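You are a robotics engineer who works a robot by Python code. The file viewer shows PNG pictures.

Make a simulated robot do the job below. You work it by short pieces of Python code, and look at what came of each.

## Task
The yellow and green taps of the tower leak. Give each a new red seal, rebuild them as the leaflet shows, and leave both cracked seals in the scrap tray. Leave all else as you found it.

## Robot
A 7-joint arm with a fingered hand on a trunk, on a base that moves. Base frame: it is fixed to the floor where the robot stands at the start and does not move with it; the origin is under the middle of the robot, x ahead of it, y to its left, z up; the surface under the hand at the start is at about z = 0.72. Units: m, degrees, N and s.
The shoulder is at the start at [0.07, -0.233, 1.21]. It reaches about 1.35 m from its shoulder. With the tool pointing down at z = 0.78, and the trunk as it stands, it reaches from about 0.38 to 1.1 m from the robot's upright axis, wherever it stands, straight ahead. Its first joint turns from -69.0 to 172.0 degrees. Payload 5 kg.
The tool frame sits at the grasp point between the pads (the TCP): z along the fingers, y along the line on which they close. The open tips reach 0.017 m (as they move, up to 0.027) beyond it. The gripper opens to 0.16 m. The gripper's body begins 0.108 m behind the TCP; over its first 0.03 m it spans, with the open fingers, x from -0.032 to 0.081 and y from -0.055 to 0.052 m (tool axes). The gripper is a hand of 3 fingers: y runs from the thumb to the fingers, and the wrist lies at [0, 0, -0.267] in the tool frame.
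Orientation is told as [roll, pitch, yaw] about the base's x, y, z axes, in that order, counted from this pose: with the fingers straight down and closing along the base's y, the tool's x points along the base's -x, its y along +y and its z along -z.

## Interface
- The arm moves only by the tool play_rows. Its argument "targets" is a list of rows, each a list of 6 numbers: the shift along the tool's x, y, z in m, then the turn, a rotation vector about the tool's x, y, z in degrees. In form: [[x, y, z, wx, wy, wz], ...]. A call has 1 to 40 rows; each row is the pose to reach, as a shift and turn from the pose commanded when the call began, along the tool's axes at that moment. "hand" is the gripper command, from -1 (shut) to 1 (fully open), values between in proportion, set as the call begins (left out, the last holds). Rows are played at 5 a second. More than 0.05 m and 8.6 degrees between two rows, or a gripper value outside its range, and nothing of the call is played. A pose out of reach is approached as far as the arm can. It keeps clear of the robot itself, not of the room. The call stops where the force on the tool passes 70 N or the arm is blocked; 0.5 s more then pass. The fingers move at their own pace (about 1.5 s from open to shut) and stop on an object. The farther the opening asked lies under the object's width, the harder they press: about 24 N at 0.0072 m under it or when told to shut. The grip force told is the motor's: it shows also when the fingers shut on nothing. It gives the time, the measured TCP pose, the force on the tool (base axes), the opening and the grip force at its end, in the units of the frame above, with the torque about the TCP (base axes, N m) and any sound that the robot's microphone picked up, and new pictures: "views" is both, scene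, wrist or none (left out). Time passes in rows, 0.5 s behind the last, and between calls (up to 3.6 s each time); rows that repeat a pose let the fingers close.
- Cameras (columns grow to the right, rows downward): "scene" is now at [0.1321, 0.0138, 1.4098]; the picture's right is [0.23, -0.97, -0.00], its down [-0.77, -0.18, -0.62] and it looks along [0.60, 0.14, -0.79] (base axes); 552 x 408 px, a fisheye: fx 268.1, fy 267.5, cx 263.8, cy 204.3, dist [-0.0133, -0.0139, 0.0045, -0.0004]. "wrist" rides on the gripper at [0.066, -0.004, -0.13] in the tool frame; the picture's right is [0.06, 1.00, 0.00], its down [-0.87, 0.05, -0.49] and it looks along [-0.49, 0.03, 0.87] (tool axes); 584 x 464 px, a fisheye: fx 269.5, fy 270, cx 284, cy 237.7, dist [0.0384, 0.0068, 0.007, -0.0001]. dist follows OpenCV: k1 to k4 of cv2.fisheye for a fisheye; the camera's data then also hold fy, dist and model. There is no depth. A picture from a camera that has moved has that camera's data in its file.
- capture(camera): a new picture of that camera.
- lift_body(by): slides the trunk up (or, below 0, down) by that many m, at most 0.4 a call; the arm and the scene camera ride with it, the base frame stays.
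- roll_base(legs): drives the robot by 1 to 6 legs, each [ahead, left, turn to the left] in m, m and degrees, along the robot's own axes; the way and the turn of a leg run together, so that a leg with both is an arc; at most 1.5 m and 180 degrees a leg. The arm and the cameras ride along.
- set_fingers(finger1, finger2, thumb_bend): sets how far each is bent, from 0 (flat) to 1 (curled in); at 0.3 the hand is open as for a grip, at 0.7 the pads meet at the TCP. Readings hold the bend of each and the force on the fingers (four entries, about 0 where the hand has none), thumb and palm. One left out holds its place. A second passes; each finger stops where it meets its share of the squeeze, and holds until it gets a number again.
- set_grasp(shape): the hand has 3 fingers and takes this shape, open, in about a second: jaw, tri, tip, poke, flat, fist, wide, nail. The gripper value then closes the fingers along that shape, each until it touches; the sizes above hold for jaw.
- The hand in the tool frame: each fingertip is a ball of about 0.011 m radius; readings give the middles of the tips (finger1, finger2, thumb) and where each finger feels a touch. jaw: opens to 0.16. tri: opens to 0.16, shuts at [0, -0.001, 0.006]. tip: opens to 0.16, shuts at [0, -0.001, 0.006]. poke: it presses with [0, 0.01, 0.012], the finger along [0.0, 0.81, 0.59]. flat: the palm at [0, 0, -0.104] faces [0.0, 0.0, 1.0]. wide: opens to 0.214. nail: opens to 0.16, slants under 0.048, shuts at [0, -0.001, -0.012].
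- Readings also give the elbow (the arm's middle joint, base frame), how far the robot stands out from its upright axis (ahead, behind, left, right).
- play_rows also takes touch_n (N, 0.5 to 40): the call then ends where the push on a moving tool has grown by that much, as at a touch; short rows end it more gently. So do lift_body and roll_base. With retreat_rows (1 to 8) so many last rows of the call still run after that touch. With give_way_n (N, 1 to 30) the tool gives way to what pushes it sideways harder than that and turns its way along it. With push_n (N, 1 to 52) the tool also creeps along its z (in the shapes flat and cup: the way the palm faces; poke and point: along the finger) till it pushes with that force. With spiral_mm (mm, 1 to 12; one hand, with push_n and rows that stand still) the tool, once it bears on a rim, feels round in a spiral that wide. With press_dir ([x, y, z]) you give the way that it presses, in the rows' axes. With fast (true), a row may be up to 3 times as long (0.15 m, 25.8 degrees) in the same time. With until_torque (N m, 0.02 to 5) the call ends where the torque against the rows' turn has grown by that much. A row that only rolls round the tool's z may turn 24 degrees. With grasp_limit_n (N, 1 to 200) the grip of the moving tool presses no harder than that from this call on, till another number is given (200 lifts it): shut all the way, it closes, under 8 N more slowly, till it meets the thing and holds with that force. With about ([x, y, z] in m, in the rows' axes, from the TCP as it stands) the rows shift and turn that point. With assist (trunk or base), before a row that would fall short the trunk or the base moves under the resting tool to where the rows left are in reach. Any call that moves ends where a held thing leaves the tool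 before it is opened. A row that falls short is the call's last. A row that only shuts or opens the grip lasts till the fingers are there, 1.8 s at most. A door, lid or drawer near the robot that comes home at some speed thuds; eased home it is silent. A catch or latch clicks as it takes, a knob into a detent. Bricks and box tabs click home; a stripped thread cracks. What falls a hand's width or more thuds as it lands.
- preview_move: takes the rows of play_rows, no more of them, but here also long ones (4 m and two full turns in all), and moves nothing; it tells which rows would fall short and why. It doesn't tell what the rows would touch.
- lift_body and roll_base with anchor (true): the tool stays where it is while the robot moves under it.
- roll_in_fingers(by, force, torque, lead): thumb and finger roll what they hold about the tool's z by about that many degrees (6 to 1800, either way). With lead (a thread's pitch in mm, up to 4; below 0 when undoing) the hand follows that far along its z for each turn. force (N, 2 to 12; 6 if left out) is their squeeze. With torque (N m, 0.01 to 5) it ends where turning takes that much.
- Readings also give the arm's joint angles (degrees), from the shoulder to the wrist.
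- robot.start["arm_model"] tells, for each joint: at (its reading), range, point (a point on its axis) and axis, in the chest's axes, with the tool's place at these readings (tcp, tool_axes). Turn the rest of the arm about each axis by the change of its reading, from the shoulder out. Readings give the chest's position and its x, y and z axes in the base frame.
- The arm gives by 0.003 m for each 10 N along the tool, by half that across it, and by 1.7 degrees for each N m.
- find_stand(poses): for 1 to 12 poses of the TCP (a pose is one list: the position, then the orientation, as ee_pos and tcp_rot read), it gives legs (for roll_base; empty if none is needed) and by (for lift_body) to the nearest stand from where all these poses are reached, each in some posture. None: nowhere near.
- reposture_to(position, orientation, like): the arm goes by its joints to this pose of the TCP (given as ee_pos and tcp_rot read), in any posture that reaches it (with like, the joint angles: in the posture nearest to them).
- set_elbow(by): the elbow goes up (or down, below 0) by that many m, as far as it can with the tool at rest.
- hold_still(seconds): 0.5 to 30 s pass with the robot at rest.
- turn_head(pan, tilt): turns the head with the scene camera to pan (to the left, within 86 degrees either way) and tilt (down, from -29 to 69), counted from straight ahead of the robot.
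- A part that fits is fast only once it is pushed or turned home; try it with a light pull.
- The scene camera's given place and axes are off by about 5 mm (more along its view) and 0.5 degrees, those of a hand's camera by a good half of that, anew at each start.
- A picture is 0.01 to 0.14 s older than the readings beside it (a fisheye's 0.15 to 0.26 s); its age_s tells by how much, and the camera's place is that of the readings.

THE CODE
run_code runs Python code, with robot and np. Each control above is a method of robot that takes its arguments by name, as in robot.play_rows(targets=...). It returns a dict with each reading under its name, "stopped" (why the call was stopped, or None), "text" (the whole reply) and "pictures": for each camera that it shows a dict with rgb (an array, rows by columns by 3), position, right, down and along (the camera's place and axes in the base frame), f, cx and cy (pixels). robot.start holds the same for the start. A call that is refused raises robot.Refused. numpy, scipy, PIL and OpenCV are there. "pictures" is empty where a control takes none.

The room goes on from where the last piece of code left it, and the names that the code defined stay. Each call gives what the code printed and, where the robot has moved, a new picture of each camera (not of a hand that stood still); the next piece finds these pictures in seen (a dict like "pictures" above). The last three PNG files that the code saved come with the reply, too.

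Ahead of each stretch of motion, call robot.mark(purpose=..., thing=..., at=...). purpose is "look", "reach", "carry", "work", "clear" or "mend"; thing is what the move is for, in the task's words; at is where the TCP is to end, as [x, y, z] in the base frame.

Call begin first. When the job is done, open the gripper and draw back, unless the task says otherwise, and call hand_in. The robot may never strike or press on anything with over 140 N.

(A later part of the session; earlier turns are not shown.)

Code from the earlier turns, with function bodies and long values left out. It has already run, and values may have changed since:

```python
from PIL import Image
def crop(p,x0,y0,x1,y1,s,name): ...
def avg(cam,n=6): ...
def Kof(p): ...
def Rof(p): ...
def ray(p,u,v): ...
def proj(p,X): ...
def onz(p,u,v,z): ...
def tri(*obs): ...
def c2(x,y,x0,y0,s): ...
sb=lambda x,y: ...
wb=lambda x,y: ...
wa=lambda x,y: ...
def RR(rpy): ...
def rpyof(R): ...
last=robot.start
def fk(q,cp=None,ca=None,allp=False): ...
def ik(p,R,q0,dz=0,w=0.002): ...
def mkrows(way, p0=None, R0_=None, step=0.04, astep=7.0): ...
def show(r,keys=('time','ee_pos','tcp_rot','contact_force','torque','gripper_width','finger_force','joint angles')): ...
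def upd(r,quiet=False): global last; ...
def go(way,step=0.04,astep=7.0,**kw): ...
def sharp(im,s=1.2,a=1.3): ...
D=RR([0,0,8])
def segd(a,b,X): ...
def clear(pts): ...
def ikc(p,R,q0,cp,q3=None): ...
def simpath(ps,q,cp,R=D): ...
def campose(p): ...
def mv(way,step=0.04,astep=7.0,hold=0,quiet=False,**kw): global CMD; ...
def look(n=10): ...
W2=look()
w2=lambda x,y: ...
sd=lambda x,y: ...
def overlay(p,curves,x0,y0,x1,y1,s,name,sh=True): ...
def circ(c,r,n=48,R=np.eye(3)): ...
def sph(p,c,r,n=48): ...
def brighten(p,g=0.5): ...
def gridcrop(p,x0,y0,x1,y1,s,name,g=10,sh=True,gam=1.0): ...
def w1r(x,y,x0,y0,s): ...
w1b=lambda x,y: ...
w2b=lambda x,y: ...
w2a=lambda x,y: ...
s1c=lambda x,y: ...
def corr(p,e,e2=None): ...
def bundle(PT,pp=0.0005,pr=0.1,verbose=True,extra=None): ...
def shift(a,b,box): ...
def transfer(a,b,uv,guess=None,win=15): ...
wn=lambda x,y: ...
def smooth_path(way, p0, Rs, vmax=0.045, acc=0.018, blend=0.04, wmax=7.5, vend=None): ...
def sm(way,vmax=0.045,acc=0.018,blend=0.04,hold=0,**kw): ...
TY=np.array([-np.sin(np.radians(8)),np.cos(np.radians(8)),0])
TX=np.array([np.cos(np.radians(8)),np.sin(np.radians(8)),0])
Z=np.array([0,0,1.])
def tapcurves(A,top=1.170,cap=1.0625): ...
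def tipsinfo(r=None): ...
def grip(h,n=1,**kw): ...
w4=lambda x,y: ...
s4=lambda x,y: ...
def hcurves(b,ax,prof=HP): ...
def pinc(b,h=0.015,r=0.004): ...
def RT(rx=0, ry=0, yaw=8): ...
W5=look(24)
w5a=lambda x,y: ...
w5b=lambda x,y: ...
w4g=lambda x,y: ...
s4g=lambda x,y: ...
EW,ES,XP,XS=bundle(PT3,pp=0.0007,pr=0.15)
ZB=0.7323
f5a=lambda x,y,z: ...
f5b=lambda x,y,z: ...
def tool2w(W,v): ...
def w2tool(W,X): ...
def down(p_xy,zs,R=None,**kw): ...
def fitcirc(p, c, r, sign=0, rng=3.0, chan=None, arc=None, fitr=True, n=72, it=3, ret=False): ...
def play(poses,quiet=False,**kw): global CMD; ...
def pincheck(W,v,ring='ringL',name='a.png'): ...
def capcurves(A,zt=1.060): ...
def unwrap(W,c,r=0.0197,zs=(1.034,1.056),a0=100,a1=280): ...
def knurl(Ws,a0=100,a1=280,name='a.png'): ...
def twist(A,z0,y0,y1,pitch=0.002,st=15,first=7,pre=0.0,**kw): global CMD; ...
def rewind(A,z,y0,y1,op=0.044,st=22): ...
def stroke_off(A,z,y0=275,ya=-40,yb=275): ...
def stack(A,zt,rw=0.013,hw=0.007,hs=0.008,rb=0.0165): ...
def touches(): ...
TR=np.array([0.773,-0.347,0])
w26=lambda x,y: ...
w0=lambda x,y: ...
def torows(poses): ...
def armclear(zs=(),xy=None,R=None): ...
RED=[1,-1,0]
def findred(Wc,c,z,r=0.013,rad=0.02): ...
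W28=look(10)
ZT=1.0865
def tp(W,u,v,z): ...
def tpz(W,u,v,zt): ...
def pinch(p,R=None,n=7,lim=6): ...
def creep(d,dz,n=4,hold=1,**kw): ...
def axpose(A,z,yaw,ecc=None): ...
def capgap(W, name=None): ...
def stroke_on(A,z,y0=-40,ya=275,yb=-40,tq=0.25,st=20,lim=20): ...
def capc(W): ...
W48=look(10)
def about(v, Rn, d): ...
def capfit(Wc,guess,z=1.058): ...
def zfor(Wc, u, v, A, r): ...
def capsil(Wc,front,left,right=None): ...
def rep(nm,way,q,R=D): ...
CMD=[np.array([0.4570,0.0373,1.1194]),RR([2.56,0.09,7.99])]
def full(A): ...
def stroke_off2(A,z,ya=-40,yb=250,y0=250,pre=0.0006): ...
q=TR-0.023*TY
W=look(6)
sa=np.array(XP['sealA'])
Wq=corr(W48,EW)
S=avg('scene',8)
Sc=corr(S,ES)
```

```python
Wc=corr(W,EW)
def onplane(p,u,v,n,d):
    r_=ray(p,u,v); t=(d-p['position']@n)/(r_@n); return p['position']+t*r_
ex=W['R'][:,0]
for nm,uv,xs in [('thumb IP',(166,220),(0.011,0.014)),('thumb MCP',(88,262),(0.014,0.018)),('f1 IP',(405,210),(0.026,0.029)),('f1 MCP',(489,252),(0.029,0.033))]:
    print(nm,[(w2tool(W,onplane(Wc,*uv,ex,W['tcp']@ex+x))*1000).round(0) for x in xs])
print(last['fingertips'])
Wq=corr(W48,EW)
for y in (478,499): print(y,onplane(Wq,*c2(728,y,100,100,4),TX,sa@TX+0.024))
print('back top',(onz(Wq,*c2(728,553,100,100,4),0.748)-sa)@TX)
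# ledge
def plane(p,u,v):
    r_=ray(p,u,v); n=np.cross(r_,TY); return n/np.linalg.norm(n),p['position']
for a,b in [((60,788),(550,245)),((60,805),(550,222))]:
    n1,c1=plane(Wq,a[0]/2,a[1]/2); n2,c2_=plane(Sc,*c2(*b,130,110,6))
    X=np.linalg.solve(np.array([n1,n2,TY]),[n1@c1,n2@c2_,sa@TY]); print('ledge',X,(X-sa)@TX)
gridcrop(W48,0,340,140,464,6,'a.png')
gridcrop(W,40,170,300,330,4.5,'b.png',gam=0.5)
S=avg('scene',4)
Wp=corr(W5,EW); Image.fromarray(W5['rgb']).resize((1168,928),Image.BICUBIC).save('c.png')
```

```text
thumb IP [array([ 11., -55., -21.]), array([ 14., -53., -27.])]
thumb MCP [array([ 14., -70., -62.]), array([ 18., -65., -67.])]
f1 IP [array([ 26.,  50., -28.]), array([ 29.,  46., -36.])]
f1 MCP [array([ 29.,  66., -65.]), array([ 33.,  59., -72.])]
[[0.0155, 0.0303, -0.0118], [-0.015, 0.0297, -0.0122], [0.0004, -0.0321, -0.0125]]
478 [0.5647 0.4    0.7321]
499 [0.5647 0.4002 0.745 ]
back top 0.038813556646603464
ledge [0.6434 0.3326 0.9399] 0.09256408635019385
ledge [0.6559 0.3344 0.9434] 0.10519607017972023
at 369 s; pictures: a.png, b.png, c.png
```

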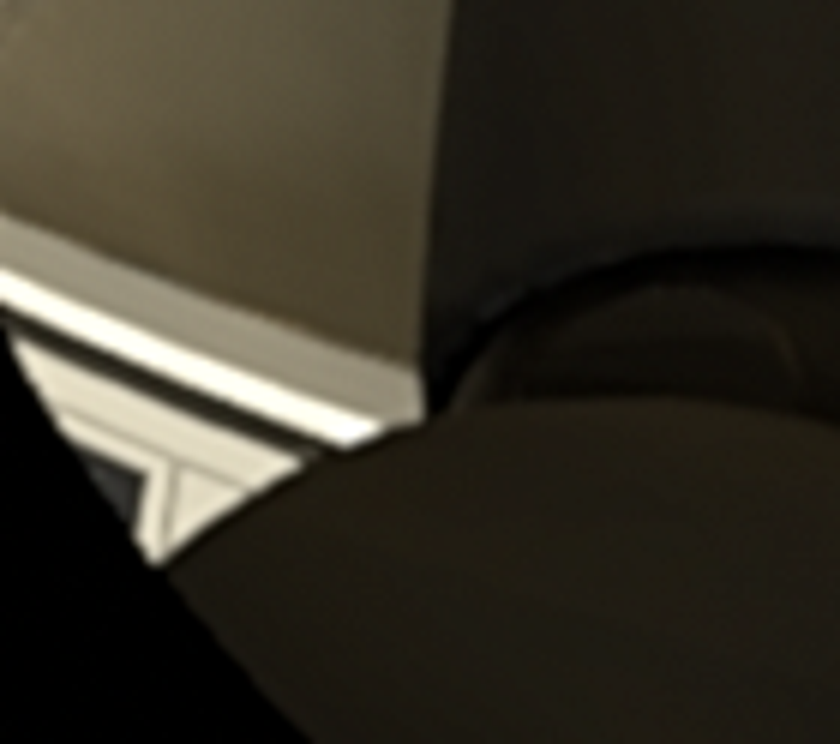

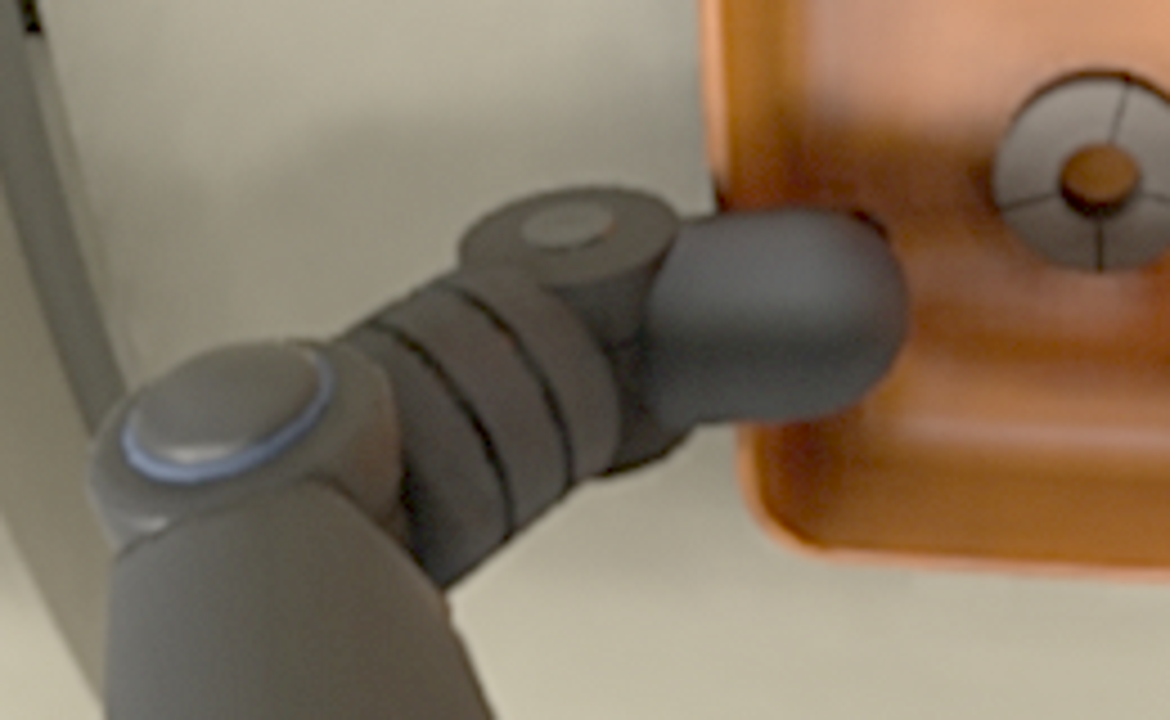

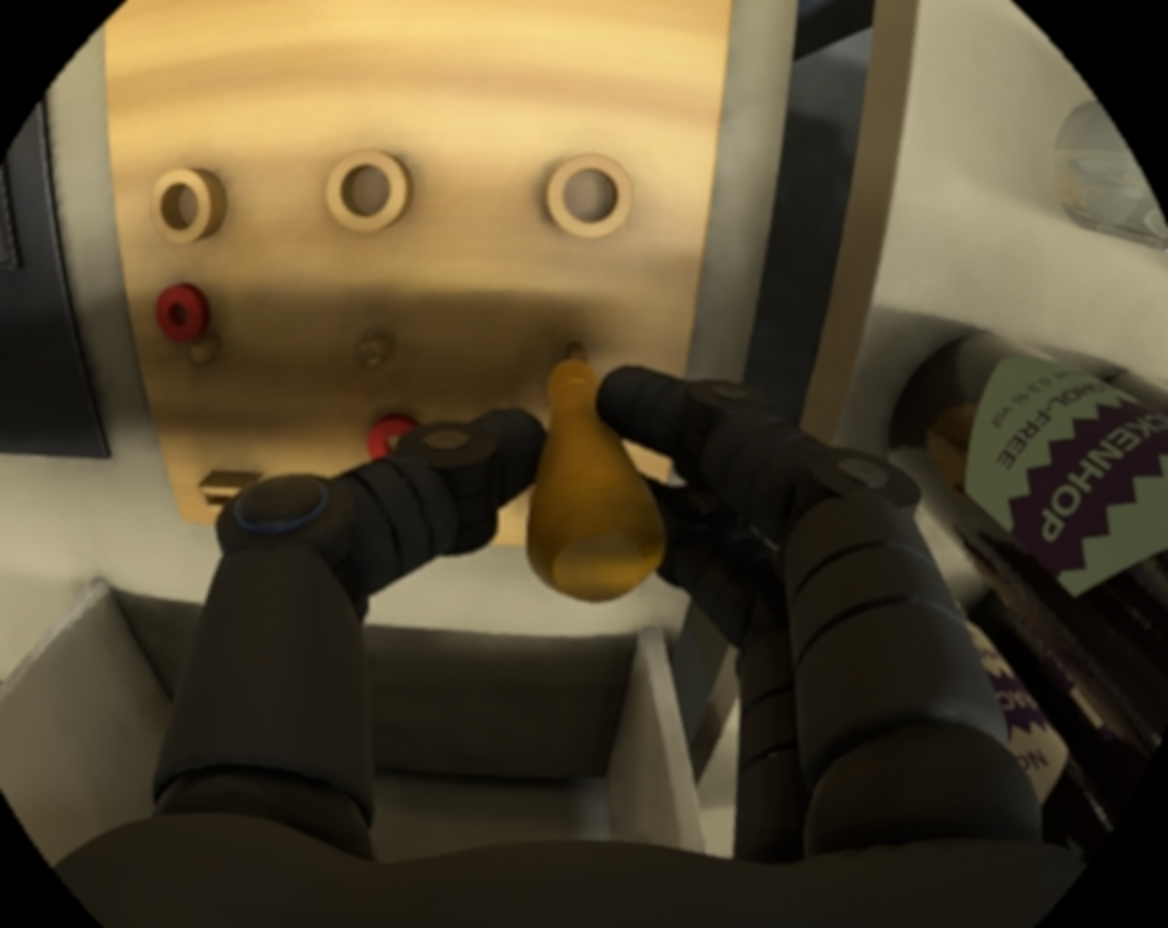

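```python
RA=RT(0,0,163); sa0=np.array([sa[0],sa[1],0])
robot.mark(purpose="reach",thing="new red seal",at=[sa[0],sa[1],0.731])
way=[(np.array([0.755,-0.355,1.0]),RT(0,0,15),0.1),(np.array([0.635,-0.205,1.235]),RT(0,0,50),0.07),(np.array([0.52,0.17,1.228]),RT(0,0,115),0.07),
     (sa0-0.028*TX+1.0*Z,RT(0,0,155),0.08),(sa0-0.021*TX+0.80*Z,RA,0.02),(sa0-0.001*TX+0.763*Z,RA)]
ps=smooth_path(way,CMD[0],CMD[1],vmax=0.048,acc=0.013); ps+=[ps[-1]]; print(len(ps))
pv=robot.preview_move(targets=torows(ps)); print(pv['text'][:600])
if len(ps)<=40:
    r=play(ps,hand=0.037/0.08-1); armclear(zs=(0.731,),xy=sa)
    W=look(10); Wc=corr(W,EW)
    sc=fitcirc(Wc,[sa[0],sa[1],0.740],0.0133,rng=2.5,chan=RED); print(sc,w2tool(W,sc[0])*1000)
    overlay(Wc,[circ(sc[0],sc[1])],170,110,400,310,4.5,'a.png')
```

```text
36
every row is in reach
fingertips at the last pose, as now bent (base frame): [[0.557, 0.285, 0.774], [0.529, 0.294, 0.774], [0.561, 0.349, 0.775]]
stopped: None time=376.8 | ee_pos=[0.552, 0.3177, 0.7628] | tcp_rot=[0.2, 0.2, 162.9] | contact_force=[-0.2, -0.1, 0.3] | torque=[0.02, -0.02, 0.01] | gripper_width=0.0376 | finger_force=0.0 | joint angles=[108.9, -17.0, -120.3, 97.6, -52.6, 13.2, -48.8]
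   >> joints allow a turn about the tool's z of: [230.0, -130.0]
   cmd [0.5507 0.3196 0.763 ] elbow [0.5752, -0.0376, 1.3666] rows 36
now [ 108.9  -17.  -120.3   97.6  -52.6   13.2  -48.8] [ 0.576 -0.034  1.367] 0.129
0.731 [ 106.  -18. -122.   96.  -51.   12.  -50.] [ 0.581 -0.028  1.342] 0.109
cam-tcp [0.5529 0.316  0.7609] [  0.04   0.09 162.87]
(array([0.5505, 0.319 , 0.74  ]), np.float64(0.013335296513604197), np.float64(0.1157056173239921)) [-3.2914 -2.209  20.8887]
at 377 s; pictures: scene, wrist, a.png
```

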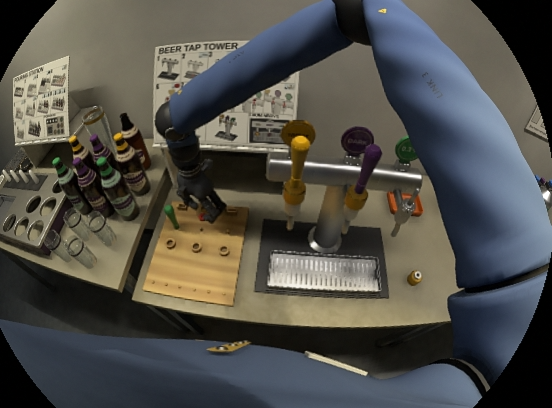

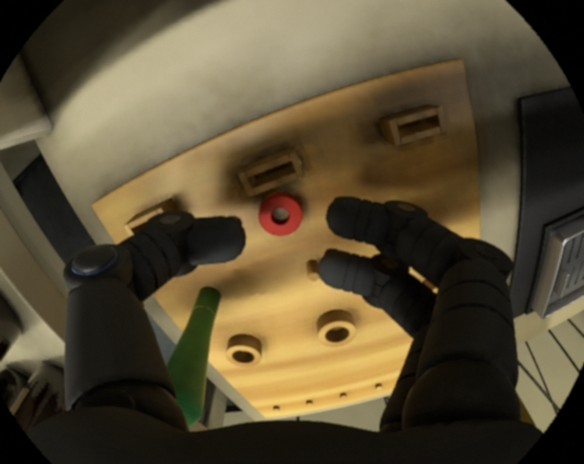

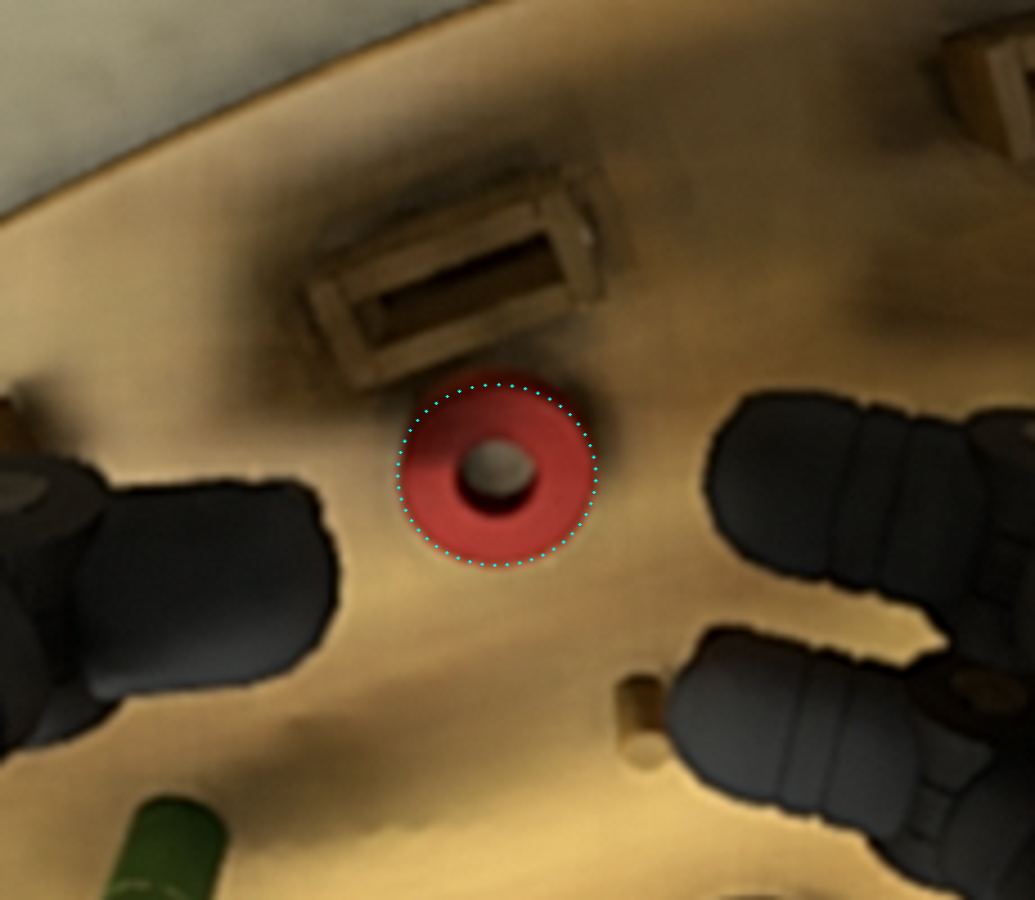

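```python
p=CMD[0]+[-0.0016,0.0016,0]
r=down(p,[0.758,0.753,0.748,0.743,0.739,0.736,0.733,0.731,0.729,0.727],touch_n=3); armclear()
W=look(10); Wc=corr(W,EW)
sc=fitcirc(Wc,[sa[0],sa[1],0.740],0.0133,rng=2.5,chan=RED); print(sc,w2tool(W,sc[0])*1000)
overlay(Wc,[circ(sc[0],sc[1])],170,110,400,310,4.5,'a.png')
```

```text
stopped: stopped in row 9: the force on the tool changed by as much as was asked; the commanded pose now lies on the row's line, as far along as the tool got time=379.2 | ee_pos=[0.5508, 0.3202, 0.7329] | tcp_rot=[0.1, 0.1, 162.8] | contact_force=[-1.0, -1.1, -0.8] | torque=[0.03, 0.02, 0.0] | gripper_width=0.0373 | finger_force=0.1 | joint angles=[102.4, -15.7, -117.0, 95.5, -58.9, 8.7, -52.1]
   >> touch: [-, -, [-0.0061, -0.0658, -0.0166]]
   >> joints allow a turn about the tool's z of: [230.0, -130.0]
   >> stopped in row 9: the force on the tool changed by as much as was asked; the commanded pose now lies on the row's line, as far along as the tool got
   cmd [0.5491 0.3212 0.7329] elbow [0.5931, -0.0495, 1.3093] rows 10
now [ 102.4  -15.7 -117.    95.5  -58.9    8.7  -52.1] [ 0.594 -0.046  1.307] 0.094
cam-tcp [0.5516 0.3202 0.7322] [ -0.03   0.07 162.85]
(array([0.5501, 0.3205, 0.74  ]), np.float64(0.013398912982185181), np.float64(0.07197832312332605)) [-1.5253  0.122  -7.7857]
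at 379 s; pictures: scene, wrist, a.png
```

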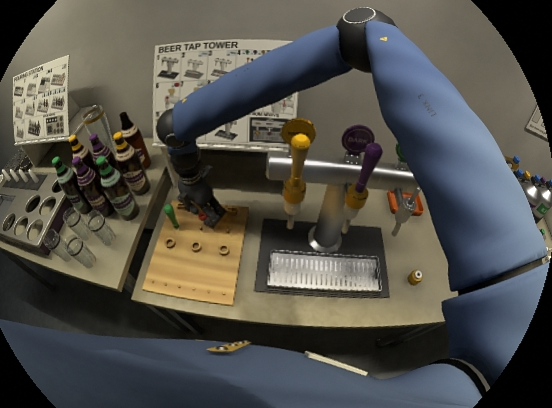

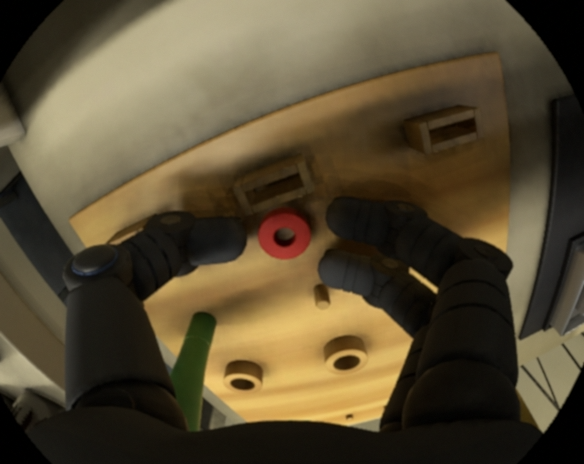

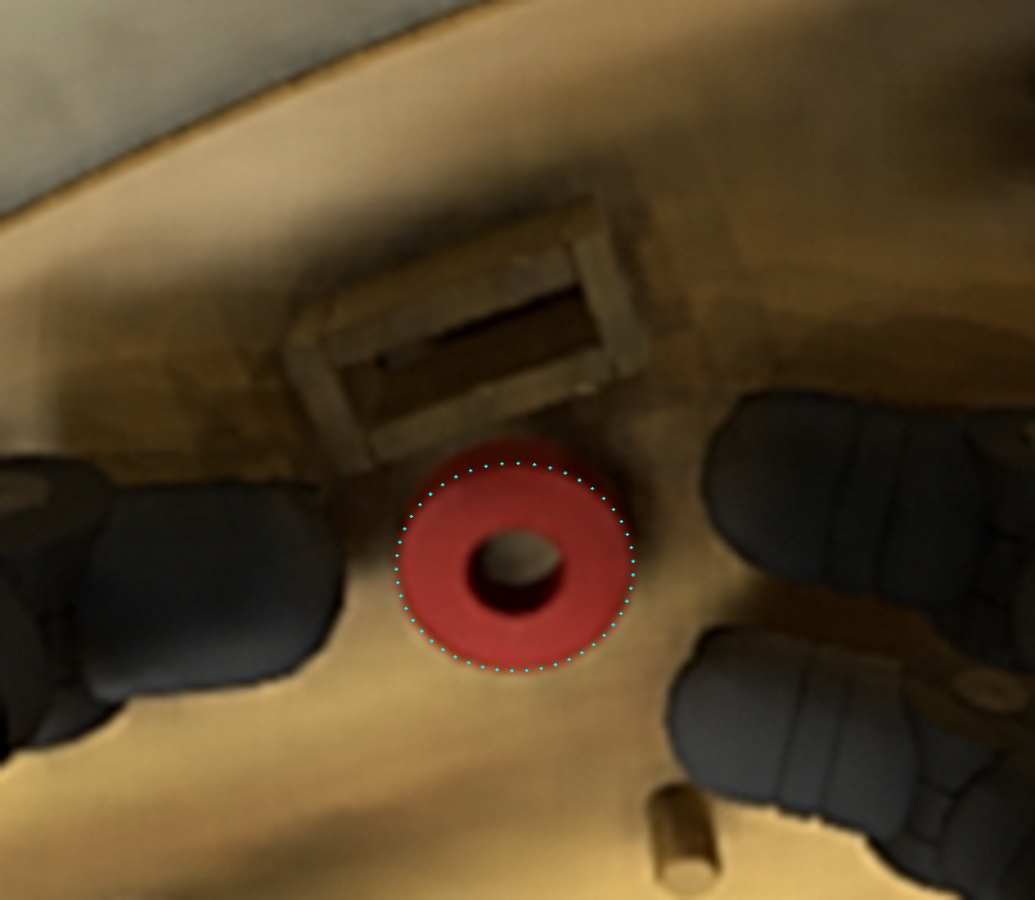

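```python
p=CMD[0]+CMD[1]@[-0.0012,0.0006,0.0003]
r=pinch(p); print(r['ee_pos'],r.get('touch')); armclear()
W=look(8); gridcrop(W,200,160,380,310,5,'a.png',gam=0.6)
```

```text
width 0.0135 force 5.6 [-0.4, -0.5, 2.9]
tips [[0.0142, 0.0158, -0.0112], [-0.0147, 0.0174, -0.012], [-0.0005, -0.0203, -0.0133]] forces [3.2, 3.5, 0.0, 0.0, 6.3, 0.0] bend [0.72, 0.72, 0.56] | centre(tool,mm) [-1.1  1. ] R 21.3
touch centre [-0.2 -0.5] r 12.8 z [-1.7 -2.4 -7.6]
[0.5494, 0.319, 0.7335] [[0.0081, 0.0092, -0.0017], [-0.009, 0.0087, -0.0024], [0.0007, -0.0133, -0.0076]]
now [ 102.3  -15.7 -117.1   95.6  -58.9    8.7  -52.1] [ 0.594 -0.046  1.306] 0.092
cam-tcp [0.5488 0.3205 0.7308] [  0.12   0.13 162.95]
at 382 s; pictures: scene, wrist, a.png
```

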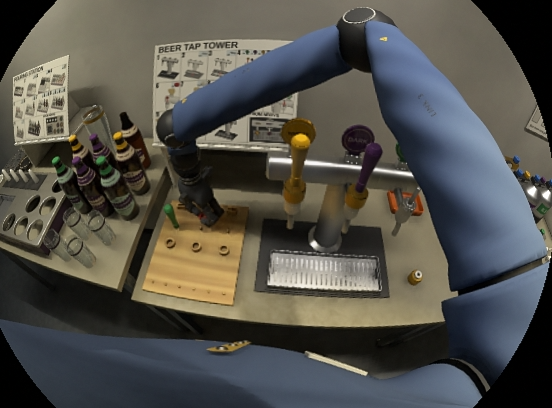

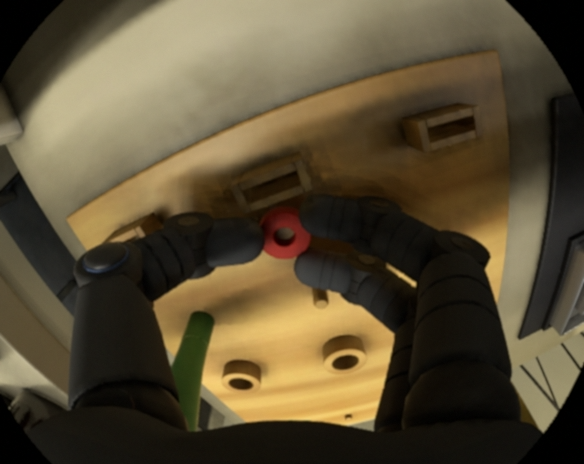

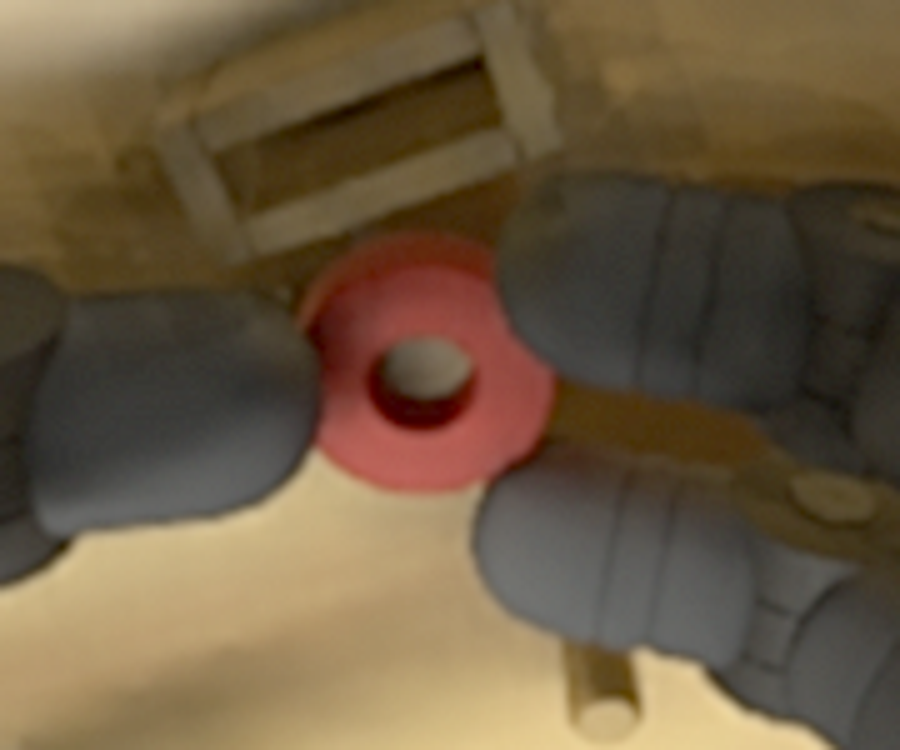

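```python
p0=CMD[0].copy(); b0=np.array([p0[0],p0[1],0]); g=np.array([0.4862,-0.1982,0])
robot.mark(purpose="carry",thing="new red seal",at=[g[0],g[1],1.039])
ps=[(p0+dz*Z,RA) for dz in (0.003,0.010,0.019)]
way=[(b0+0.768*Z,RA,0.012),(b0-0.02*TX+0.80*Z,RA,0.02),(b0-0.027*TX+1.0*Z,RT(0,0,150),0.08),(np.array([0.51,0.17,1.222]),RT(0,0,100),0.07),(g+1.218*Z,RT(0,0,22),0.04),(g+1.128*Z,D)]
ps+=smooth_path(way,ps[-1][0],RA,vmax=0.047,acc=0.013); ps+=[ps[-1]]; print(len(ps))
r=play(ps); tipsinfo(); touches()
W=look(14); Wc=corr(W,EW); gridcrop(W,235,140,345,280,7,'a.png',gam=0.6)
```

```text
33
stopped: None time=389.8 | ee_pos=[0.4892, -0.2005, 1.1275] | tcp_rot=[0.1, -0.1, 8.1] | contact_force=[0.5, 1.0, -0.2] | torque=[-0.03, -0.02, 0.0] | gripper_width=0.0136 | finger_force=5.8 | joint angles=[146.8, 43.7, -116.6, 137.9, -70.7, 37.1, 82.9]
   >> touch: [[0.0092, 0.009, -0.0019], [-0.009, 0.0086, -0.0021], [0.0003, -0.0131, -0.0071]]
   >> joints allow a turn about the tool's z of: [90.0, -250.0]
   cmd [ 0.4862 -0.1982  1.128 ] elbow [0.3176, -0.5972, 1.5615] rows 33
tips [[0.0142, 0.0158, -0.0112], [-0.0153, 0.0163, -0.012], [-0.0005, -0.0203, -0.0133]] forces [3.0, 3.6, 0.0, 0.0, 5.2, 0.1] bend [0.72, 0.72, 0.56] | centre(tool,mm) [-0.8  0.9] R 21.2
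touch centre [ 0.3 -0.3] r 12.8 z [-1.9 -2.1 -7.1]
cam-tcp [ 0.4879 -0.1986  1.1268] [-0.04 -0.17  8.  ]
at 390 s; pictures: scene, wrist, a.png
```

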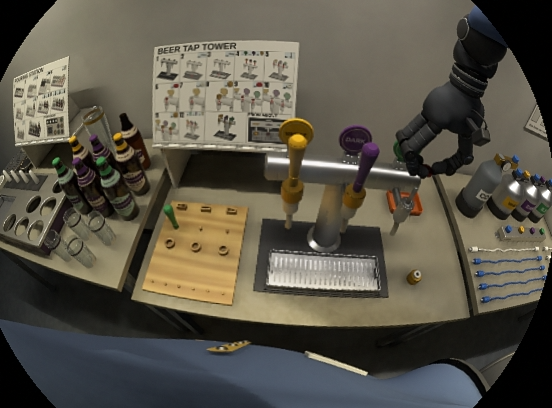

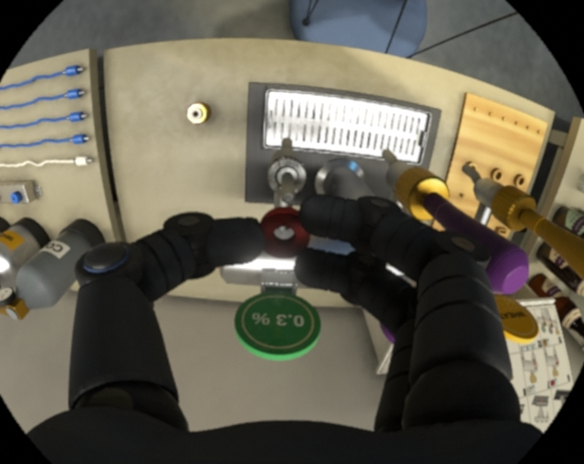

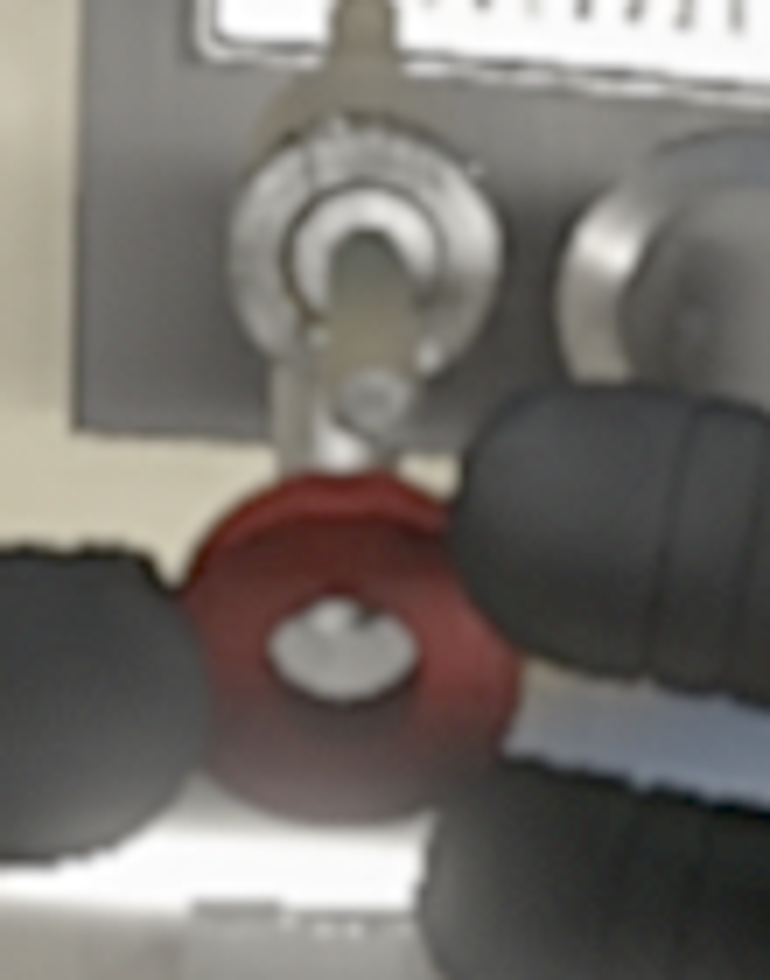

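```python
tip=tp(W,*c2(372,400,235,140,7),ZT); print('tip tool',tip*1000,tool2w(W,tip))
body=fitcirc(Wc,[0.487,-0.198,1.041],0.0095,rng=1.5,arc=[(70,290)],fitr=True); print('ball',body,w2tool(W,body[0])*1000)
zt=W['tcp'][2]+0.0072
so=fitcirc(Wc,tool2w(W,[0,0,-0.0072]),0.0133,rng=1.5,chan=RED,arc=[(-50,20),(85,110)],fitr=False); print('outer',w2tool(W,so[0])*1000,so[2])
sb=fitcirc(Wc,tool2w(W,[0,0,0.0005]),0.0133,rng=1.5,chan=RED,arc=[(150,250)],fitr=False); print('outer bottom',w2tool(W,sb[0])*1000,sb[2])
ht=fitcirc(Wc,tool2w(W,[0,0,-0.0072]),0.0058,rng=1.2,chan=[0,1,0],sign=-1,arc=[(110,250)],fitr=False); print('hole top',w2tool(W,ht[0])*1000,ht[2])
hb=fitcirc(Wc,tool2w(W,[0,0,0.0005]),0.0058,rng=1.2,chan=[0,1,0],sign=-1,arc=[(-70,70)],fitr=False); print('hole bottom',w2tool(W,hb[0])*1000,hb[2])
overlay(Wc,[np.r_[circ(so[0],0.0133),circ(ht[0],0.0058,24)],np.r_[circ(sb[0],0.0133),circ(hb[0],0.0058,24)],circ(tool2w(W,tip),0.0035,20)],235,140,345,280,7,'a.png')
```

```text
tip tool [ 1.9534  2.4105 40.2844] [ 0.4857 -0.1965  1.0865]
ball (array([ 0.4856, -0.1968,  1.041 ]), np.float64(0.008073970573071066), np.float64(0.045016150198546795)) [ 2.2983  2.1477 85.7838]
outer [-1.4843 -0.272  -7.1954] 0.33928381381468536
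outer bottom [-2.1678  0.1511  0.5063] 0.20486771848068658
hole top [-1.6129 -0.2157 -7.1951] 0.13457543356018922
hole bottom [-1.7755  0.0128  0.5052] 0.03194299029552927
at 390 s; pictures: a.png
```

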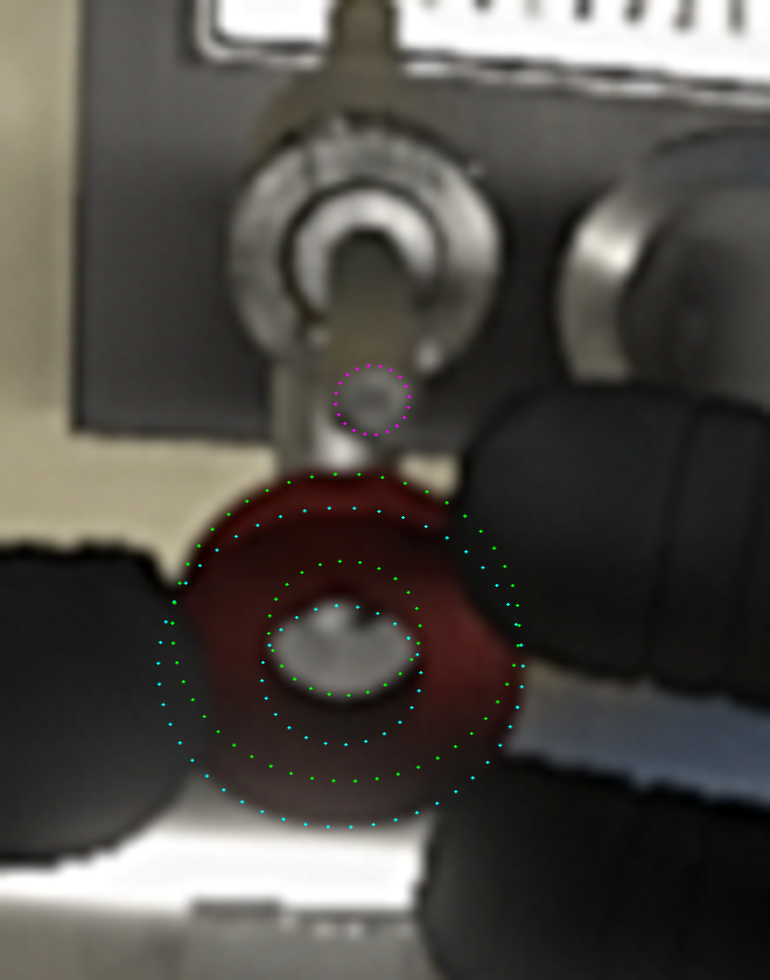

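```python
HOLE=np.array([-0.0017,-0.0001,0.0005])
p=CMD[0]-0.0026*TX+0.0018*TY
r=down(p,[1.123,1.114,1.105,1.099,1.096,1.095,1.095])
W=look(14); Wc=corr(W,EW); gridcrop(W,250,165,325,265,9,'a.png',gam=0.6)
body=fitcirc(Wc,[0.4857,-0.1968,1.041],0.00807,rng=1.5,arc=[(110,250)],fitr=False); print('ball',body,w2tool(W,body[0])*1000)
overlay(Wc,[circ(body[0],0.00807),circ(body[0]+[0.0001,0.0003,ZT-1.041],0.0035,20),circ(tool2w(W,HOLE),0.0058,24)],250,165,325,265,9,'b.png')
```

```text
stopped: None time=391.4 | ee_pos=[0.4838, -0.1963, 1.0945] | tcp_rot=[0.1, -0.1, 8.2] | contact_force=[0.2, 0.1, 0.6] | torque=[-0.01, 0.02, 0.05] | gripper_width=0.0136 | finger_force=6.1 | joint angles=[143.7, 43.7, -116.7, 140.0, -69.4, 33.2, 85.1]
   >> touch: [[0.0092, 0.0087, -0.0019], [-0.0092, 0.0088, -0.0024], [-0.0001, -0.0137, -0.0072]]
   >> joints allow a turn about the tool's z of: [80.0, -250.0]
   cmd [ 0.4834 -0.1968  1.095 ] elbow [0.3359, -0.5945, 1.5467] rows 7
cam-tcp [ 0.4854 -0.1978  1.094 ] [-0.14 -0.13  8.09]
ball (array([ 0.4875, -0.1981,  1.041 ]), 0.00807, np.float64(0.03759489871900121)) [-1.8607 -0.4243 53.0448]
at 391 s; pictures: scene, wrist, a.png, b.png
```

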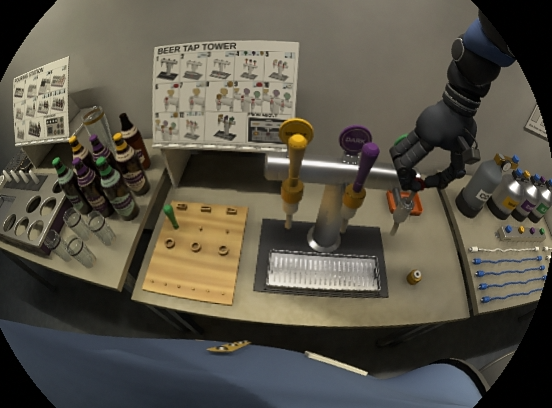

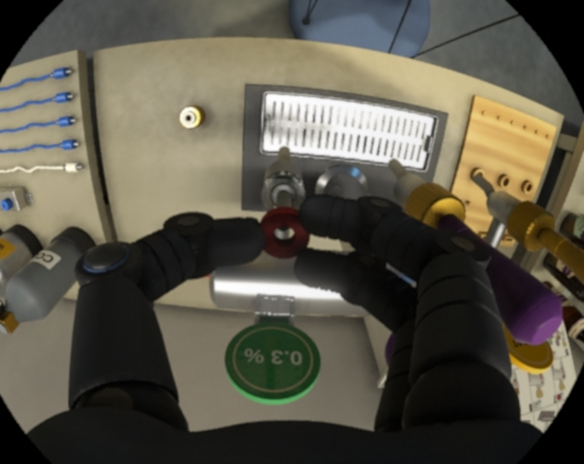

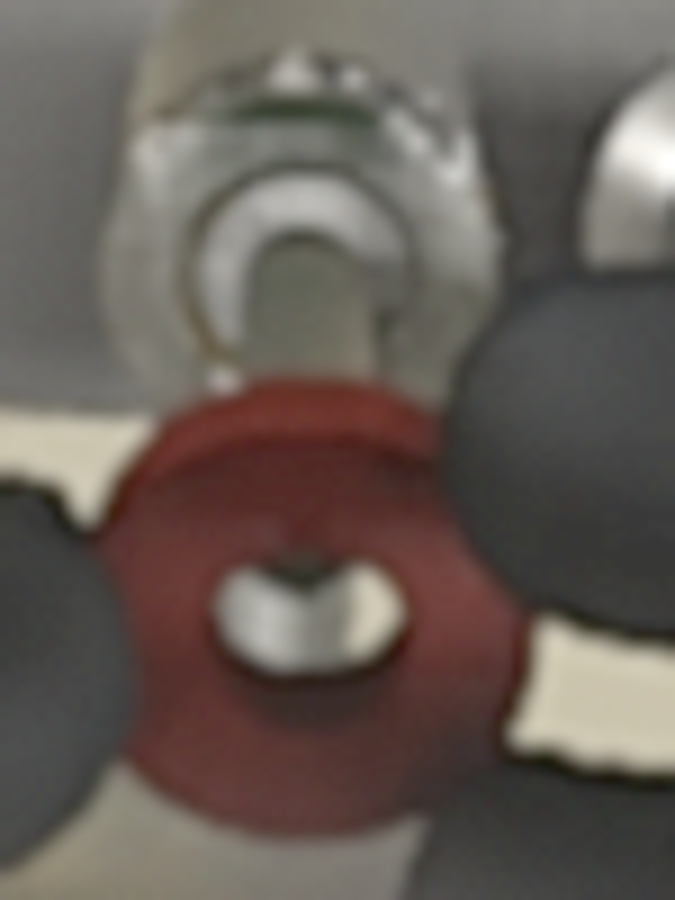

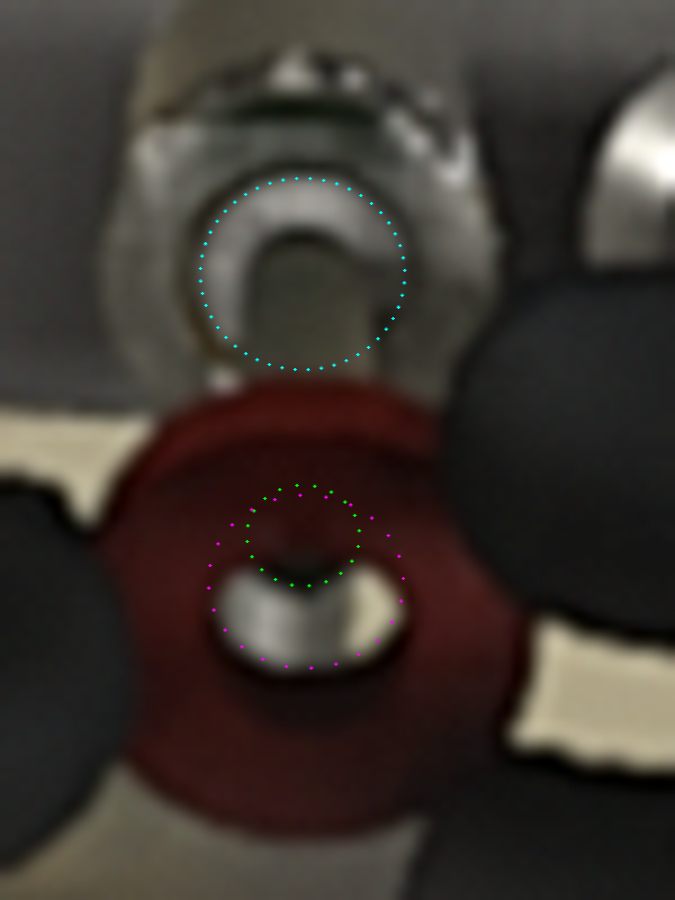

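```python
r=down(CMD[0]+[0.0003,0,0],[1.092,1.089,1.086,1.083,1.079,1.074,1.069,1.064,1.059,1.054,1.050,1.046,1.043,1.041,1.039,1.037,1.035],touch_n=3); touches()
W=look(10); gridcrop(W,225,175,355,295,7,'a.png',gam=0.55)
```

```text
stopped: stopped in row 17: the force on the tool changed by as much as was asked; the commanded pose now lies on the row's line, as far along as the tool got time=395.2 | ee_pos=[0.4845, -0.1972, 1.0402] | tcp_rot=[0.0, -0.1, 8.2] | contact_force=[0.3, 0.6, 2.3] | torque=[0.01, -0.01, -0.01] | gripper_width=0.0151 | finger_force=6.2 | joint angles=[139.0, 43.3, -119.0, 142.2, -67.2, 26.0, 87.0]
   >> touch: [[0.009, 0.0089, -0.0035], [-0.009, 0.0093, -0.0039], [0.0001, -0.0123, -0.0085]]
   >> joints allow a turn about the tool's z of: [80.0, -250.0]
   >> stopped in row 17: the force on the tool changed by as much as was asked; the commanded pose now lies on the row's line, as far along as the tool got
   cmd [ 0.4837 -0.1968  1.0402] elbow [0.3653, -0.593, 1.5234] rows 17
touch centre [-0.2  0.3] r 12.6 z [-3.5 -3.9 -8.5]
cam-tcp [ 0.4856 -0.1973  1.0393] [-0.15 -0.31  8.13]
at 395 s; pictures: scene, wrist, a.png
```

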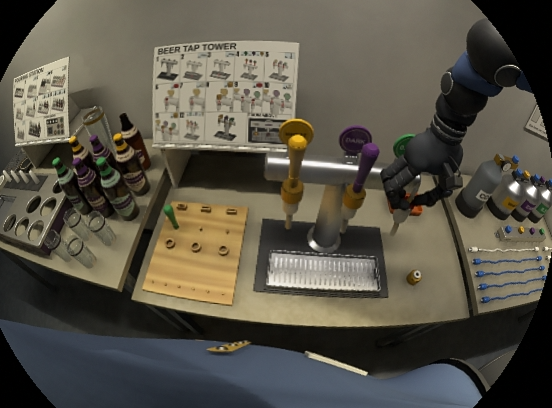

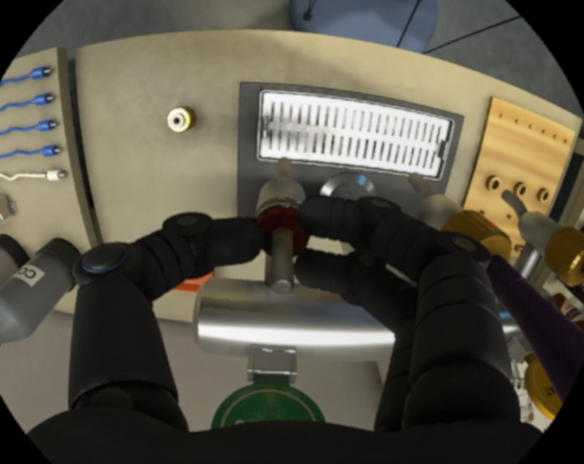

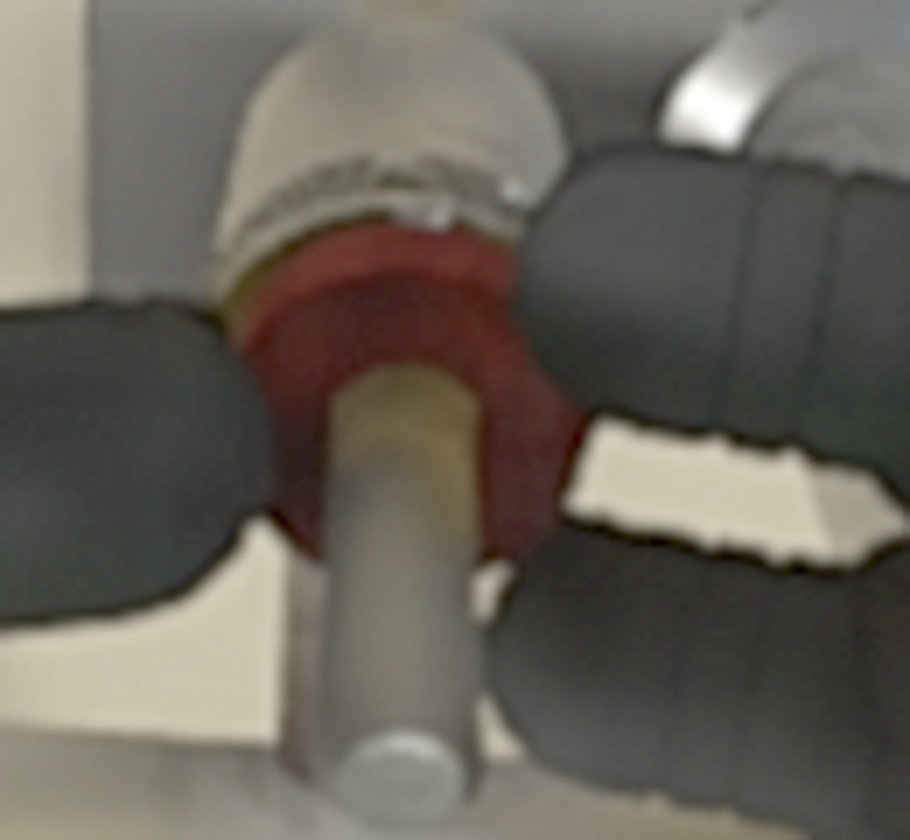

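```python
p0=CMD[0].copy(); b0=np.array([p0[0],p0[1],0]); q=np.array([0.4779,-0.3674,0])
robot.mark(purpose="clear",thing="new red seal",at=[p0[0],p0[1],1.11])
r=play([(p0+0.0006*Z,D),(p0+0.002*Z,D)],hand=0.037/0.08-1,quiet=True); print(r['gripper_width'],r.get('touch'))
WS=look(6); gridcrop(WS,225,175,355,295,6,'b.png',gam=0.55)
robot.mark(purpose="reach",thing="ring of the green tap",at=[q[0],q[1],0.7515])
r=sm([(b0+1.122*Z,D,0.018),(q+1.118*Z,D,0.05),(q+0.7535*Z,D)],vmax=0.047,acc=0.012,hold=1)
W=look(10); Wc=corr(W,EW); gridcrop(W,220,150,360,310,5,'a.png',gam=0.6)
```

```text
0.0341 None
cam-tcp [ 0.4836 -0.1973  1.0394] [-0.   -0.21  8.13]
stopped: None time=400.9 | ee_pos=[0.4791, -0.368, 0.7542] | tcp_rot=[0.0, -0.1, 8.2] | contact_force=[-0.2, -0.4, -0.6] | torque=[0.0, 0.03, 0.02] | gripper_width=0.0344 | finger_force=0.0 | joint angles=[112.0, 63.7, -133.7, 136.7, -66.6, -10.6, 59.0]
   >> joints allow a turn about the tool's z of: [110.0, -230.0]
   cmd [ 0.4779 -0.3674  0.7535] elbow [0.3319, -0.7228, 1.2903] rows 19
cam-tcp [ 0.4798 -0.3677  0.7535] [-0.1  -0.17  8.19]
at 401 s; pictures: scene, wrist, b.png, a.png
```

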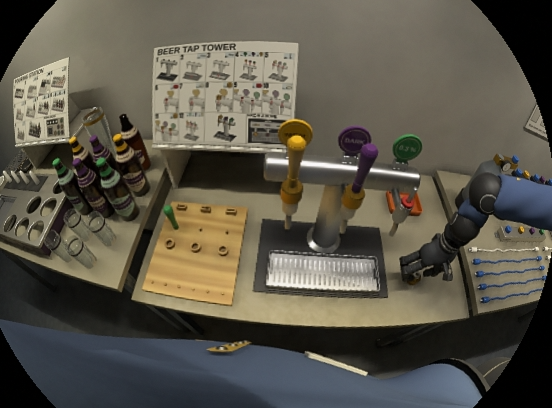

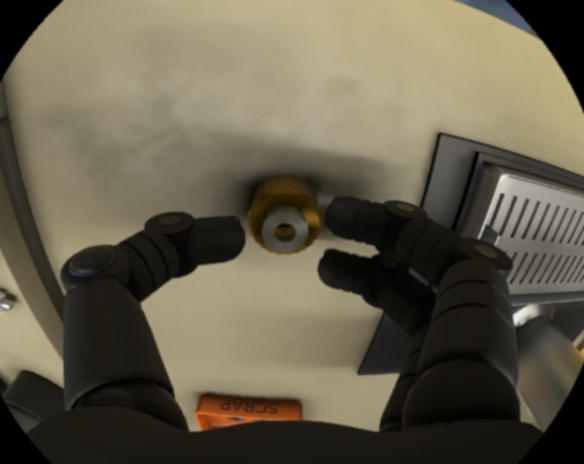

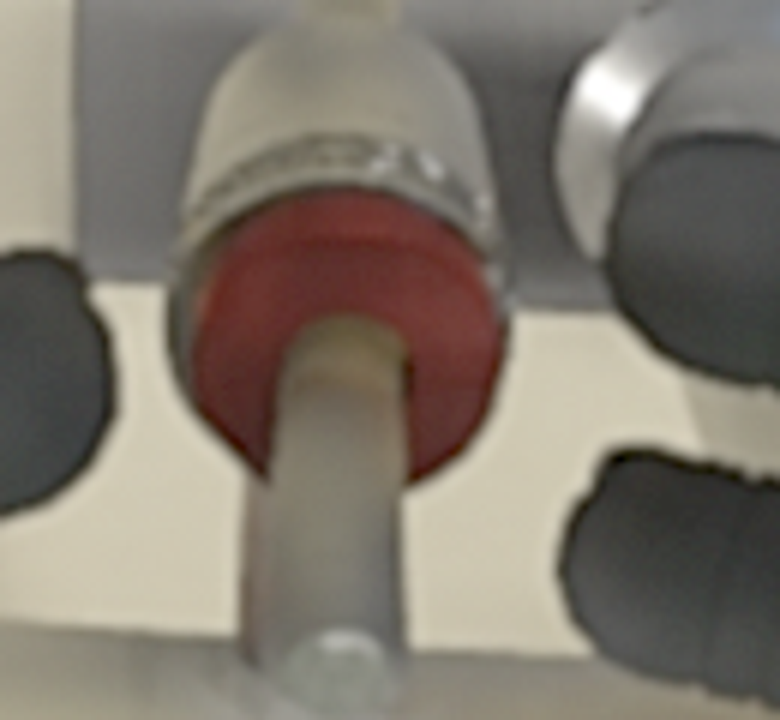

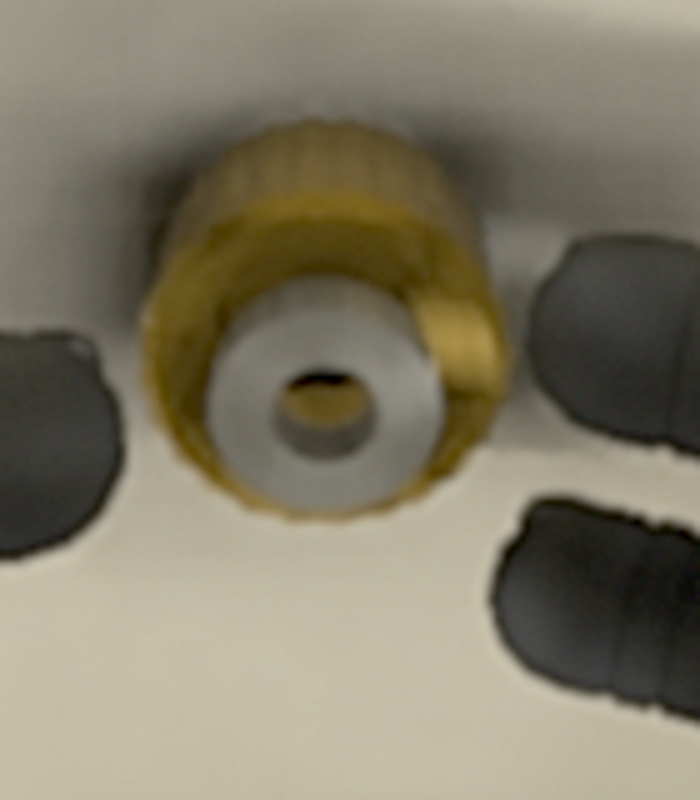

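```python
p=CMD[0]+[0,0.0002,-0.0022]
r=pinch(p); print(r['ee_pos'],r.get('touch'))
```

```text
width 0.0121 force 6.0 [0.4, 0.0, 0.5]
tips [[0.0148, 0.0151, -0.0117], [-0.015, 0.0138, -0.012], [0.0003, -0.0207, -0.0144]] forces [2.6, 2.5, 0.0, 0.0, 3.7, 0.1] bend [0.72, 0.73, 0.57] | centre(tool,mm) [0.5 0. ] R 20.7
touch centre [0.2 0.1] r 11.8 z [-1.7 -2.6 -6.6]
[0.4788, -0.3696, 0.7512] [[0.0089, 0.0081, -0.0017], [-0.0091, 0.0073, -0.0026], [0.0004, -0.0117, -0.0066]]
at 403 s; pictures: scene, wrist
```

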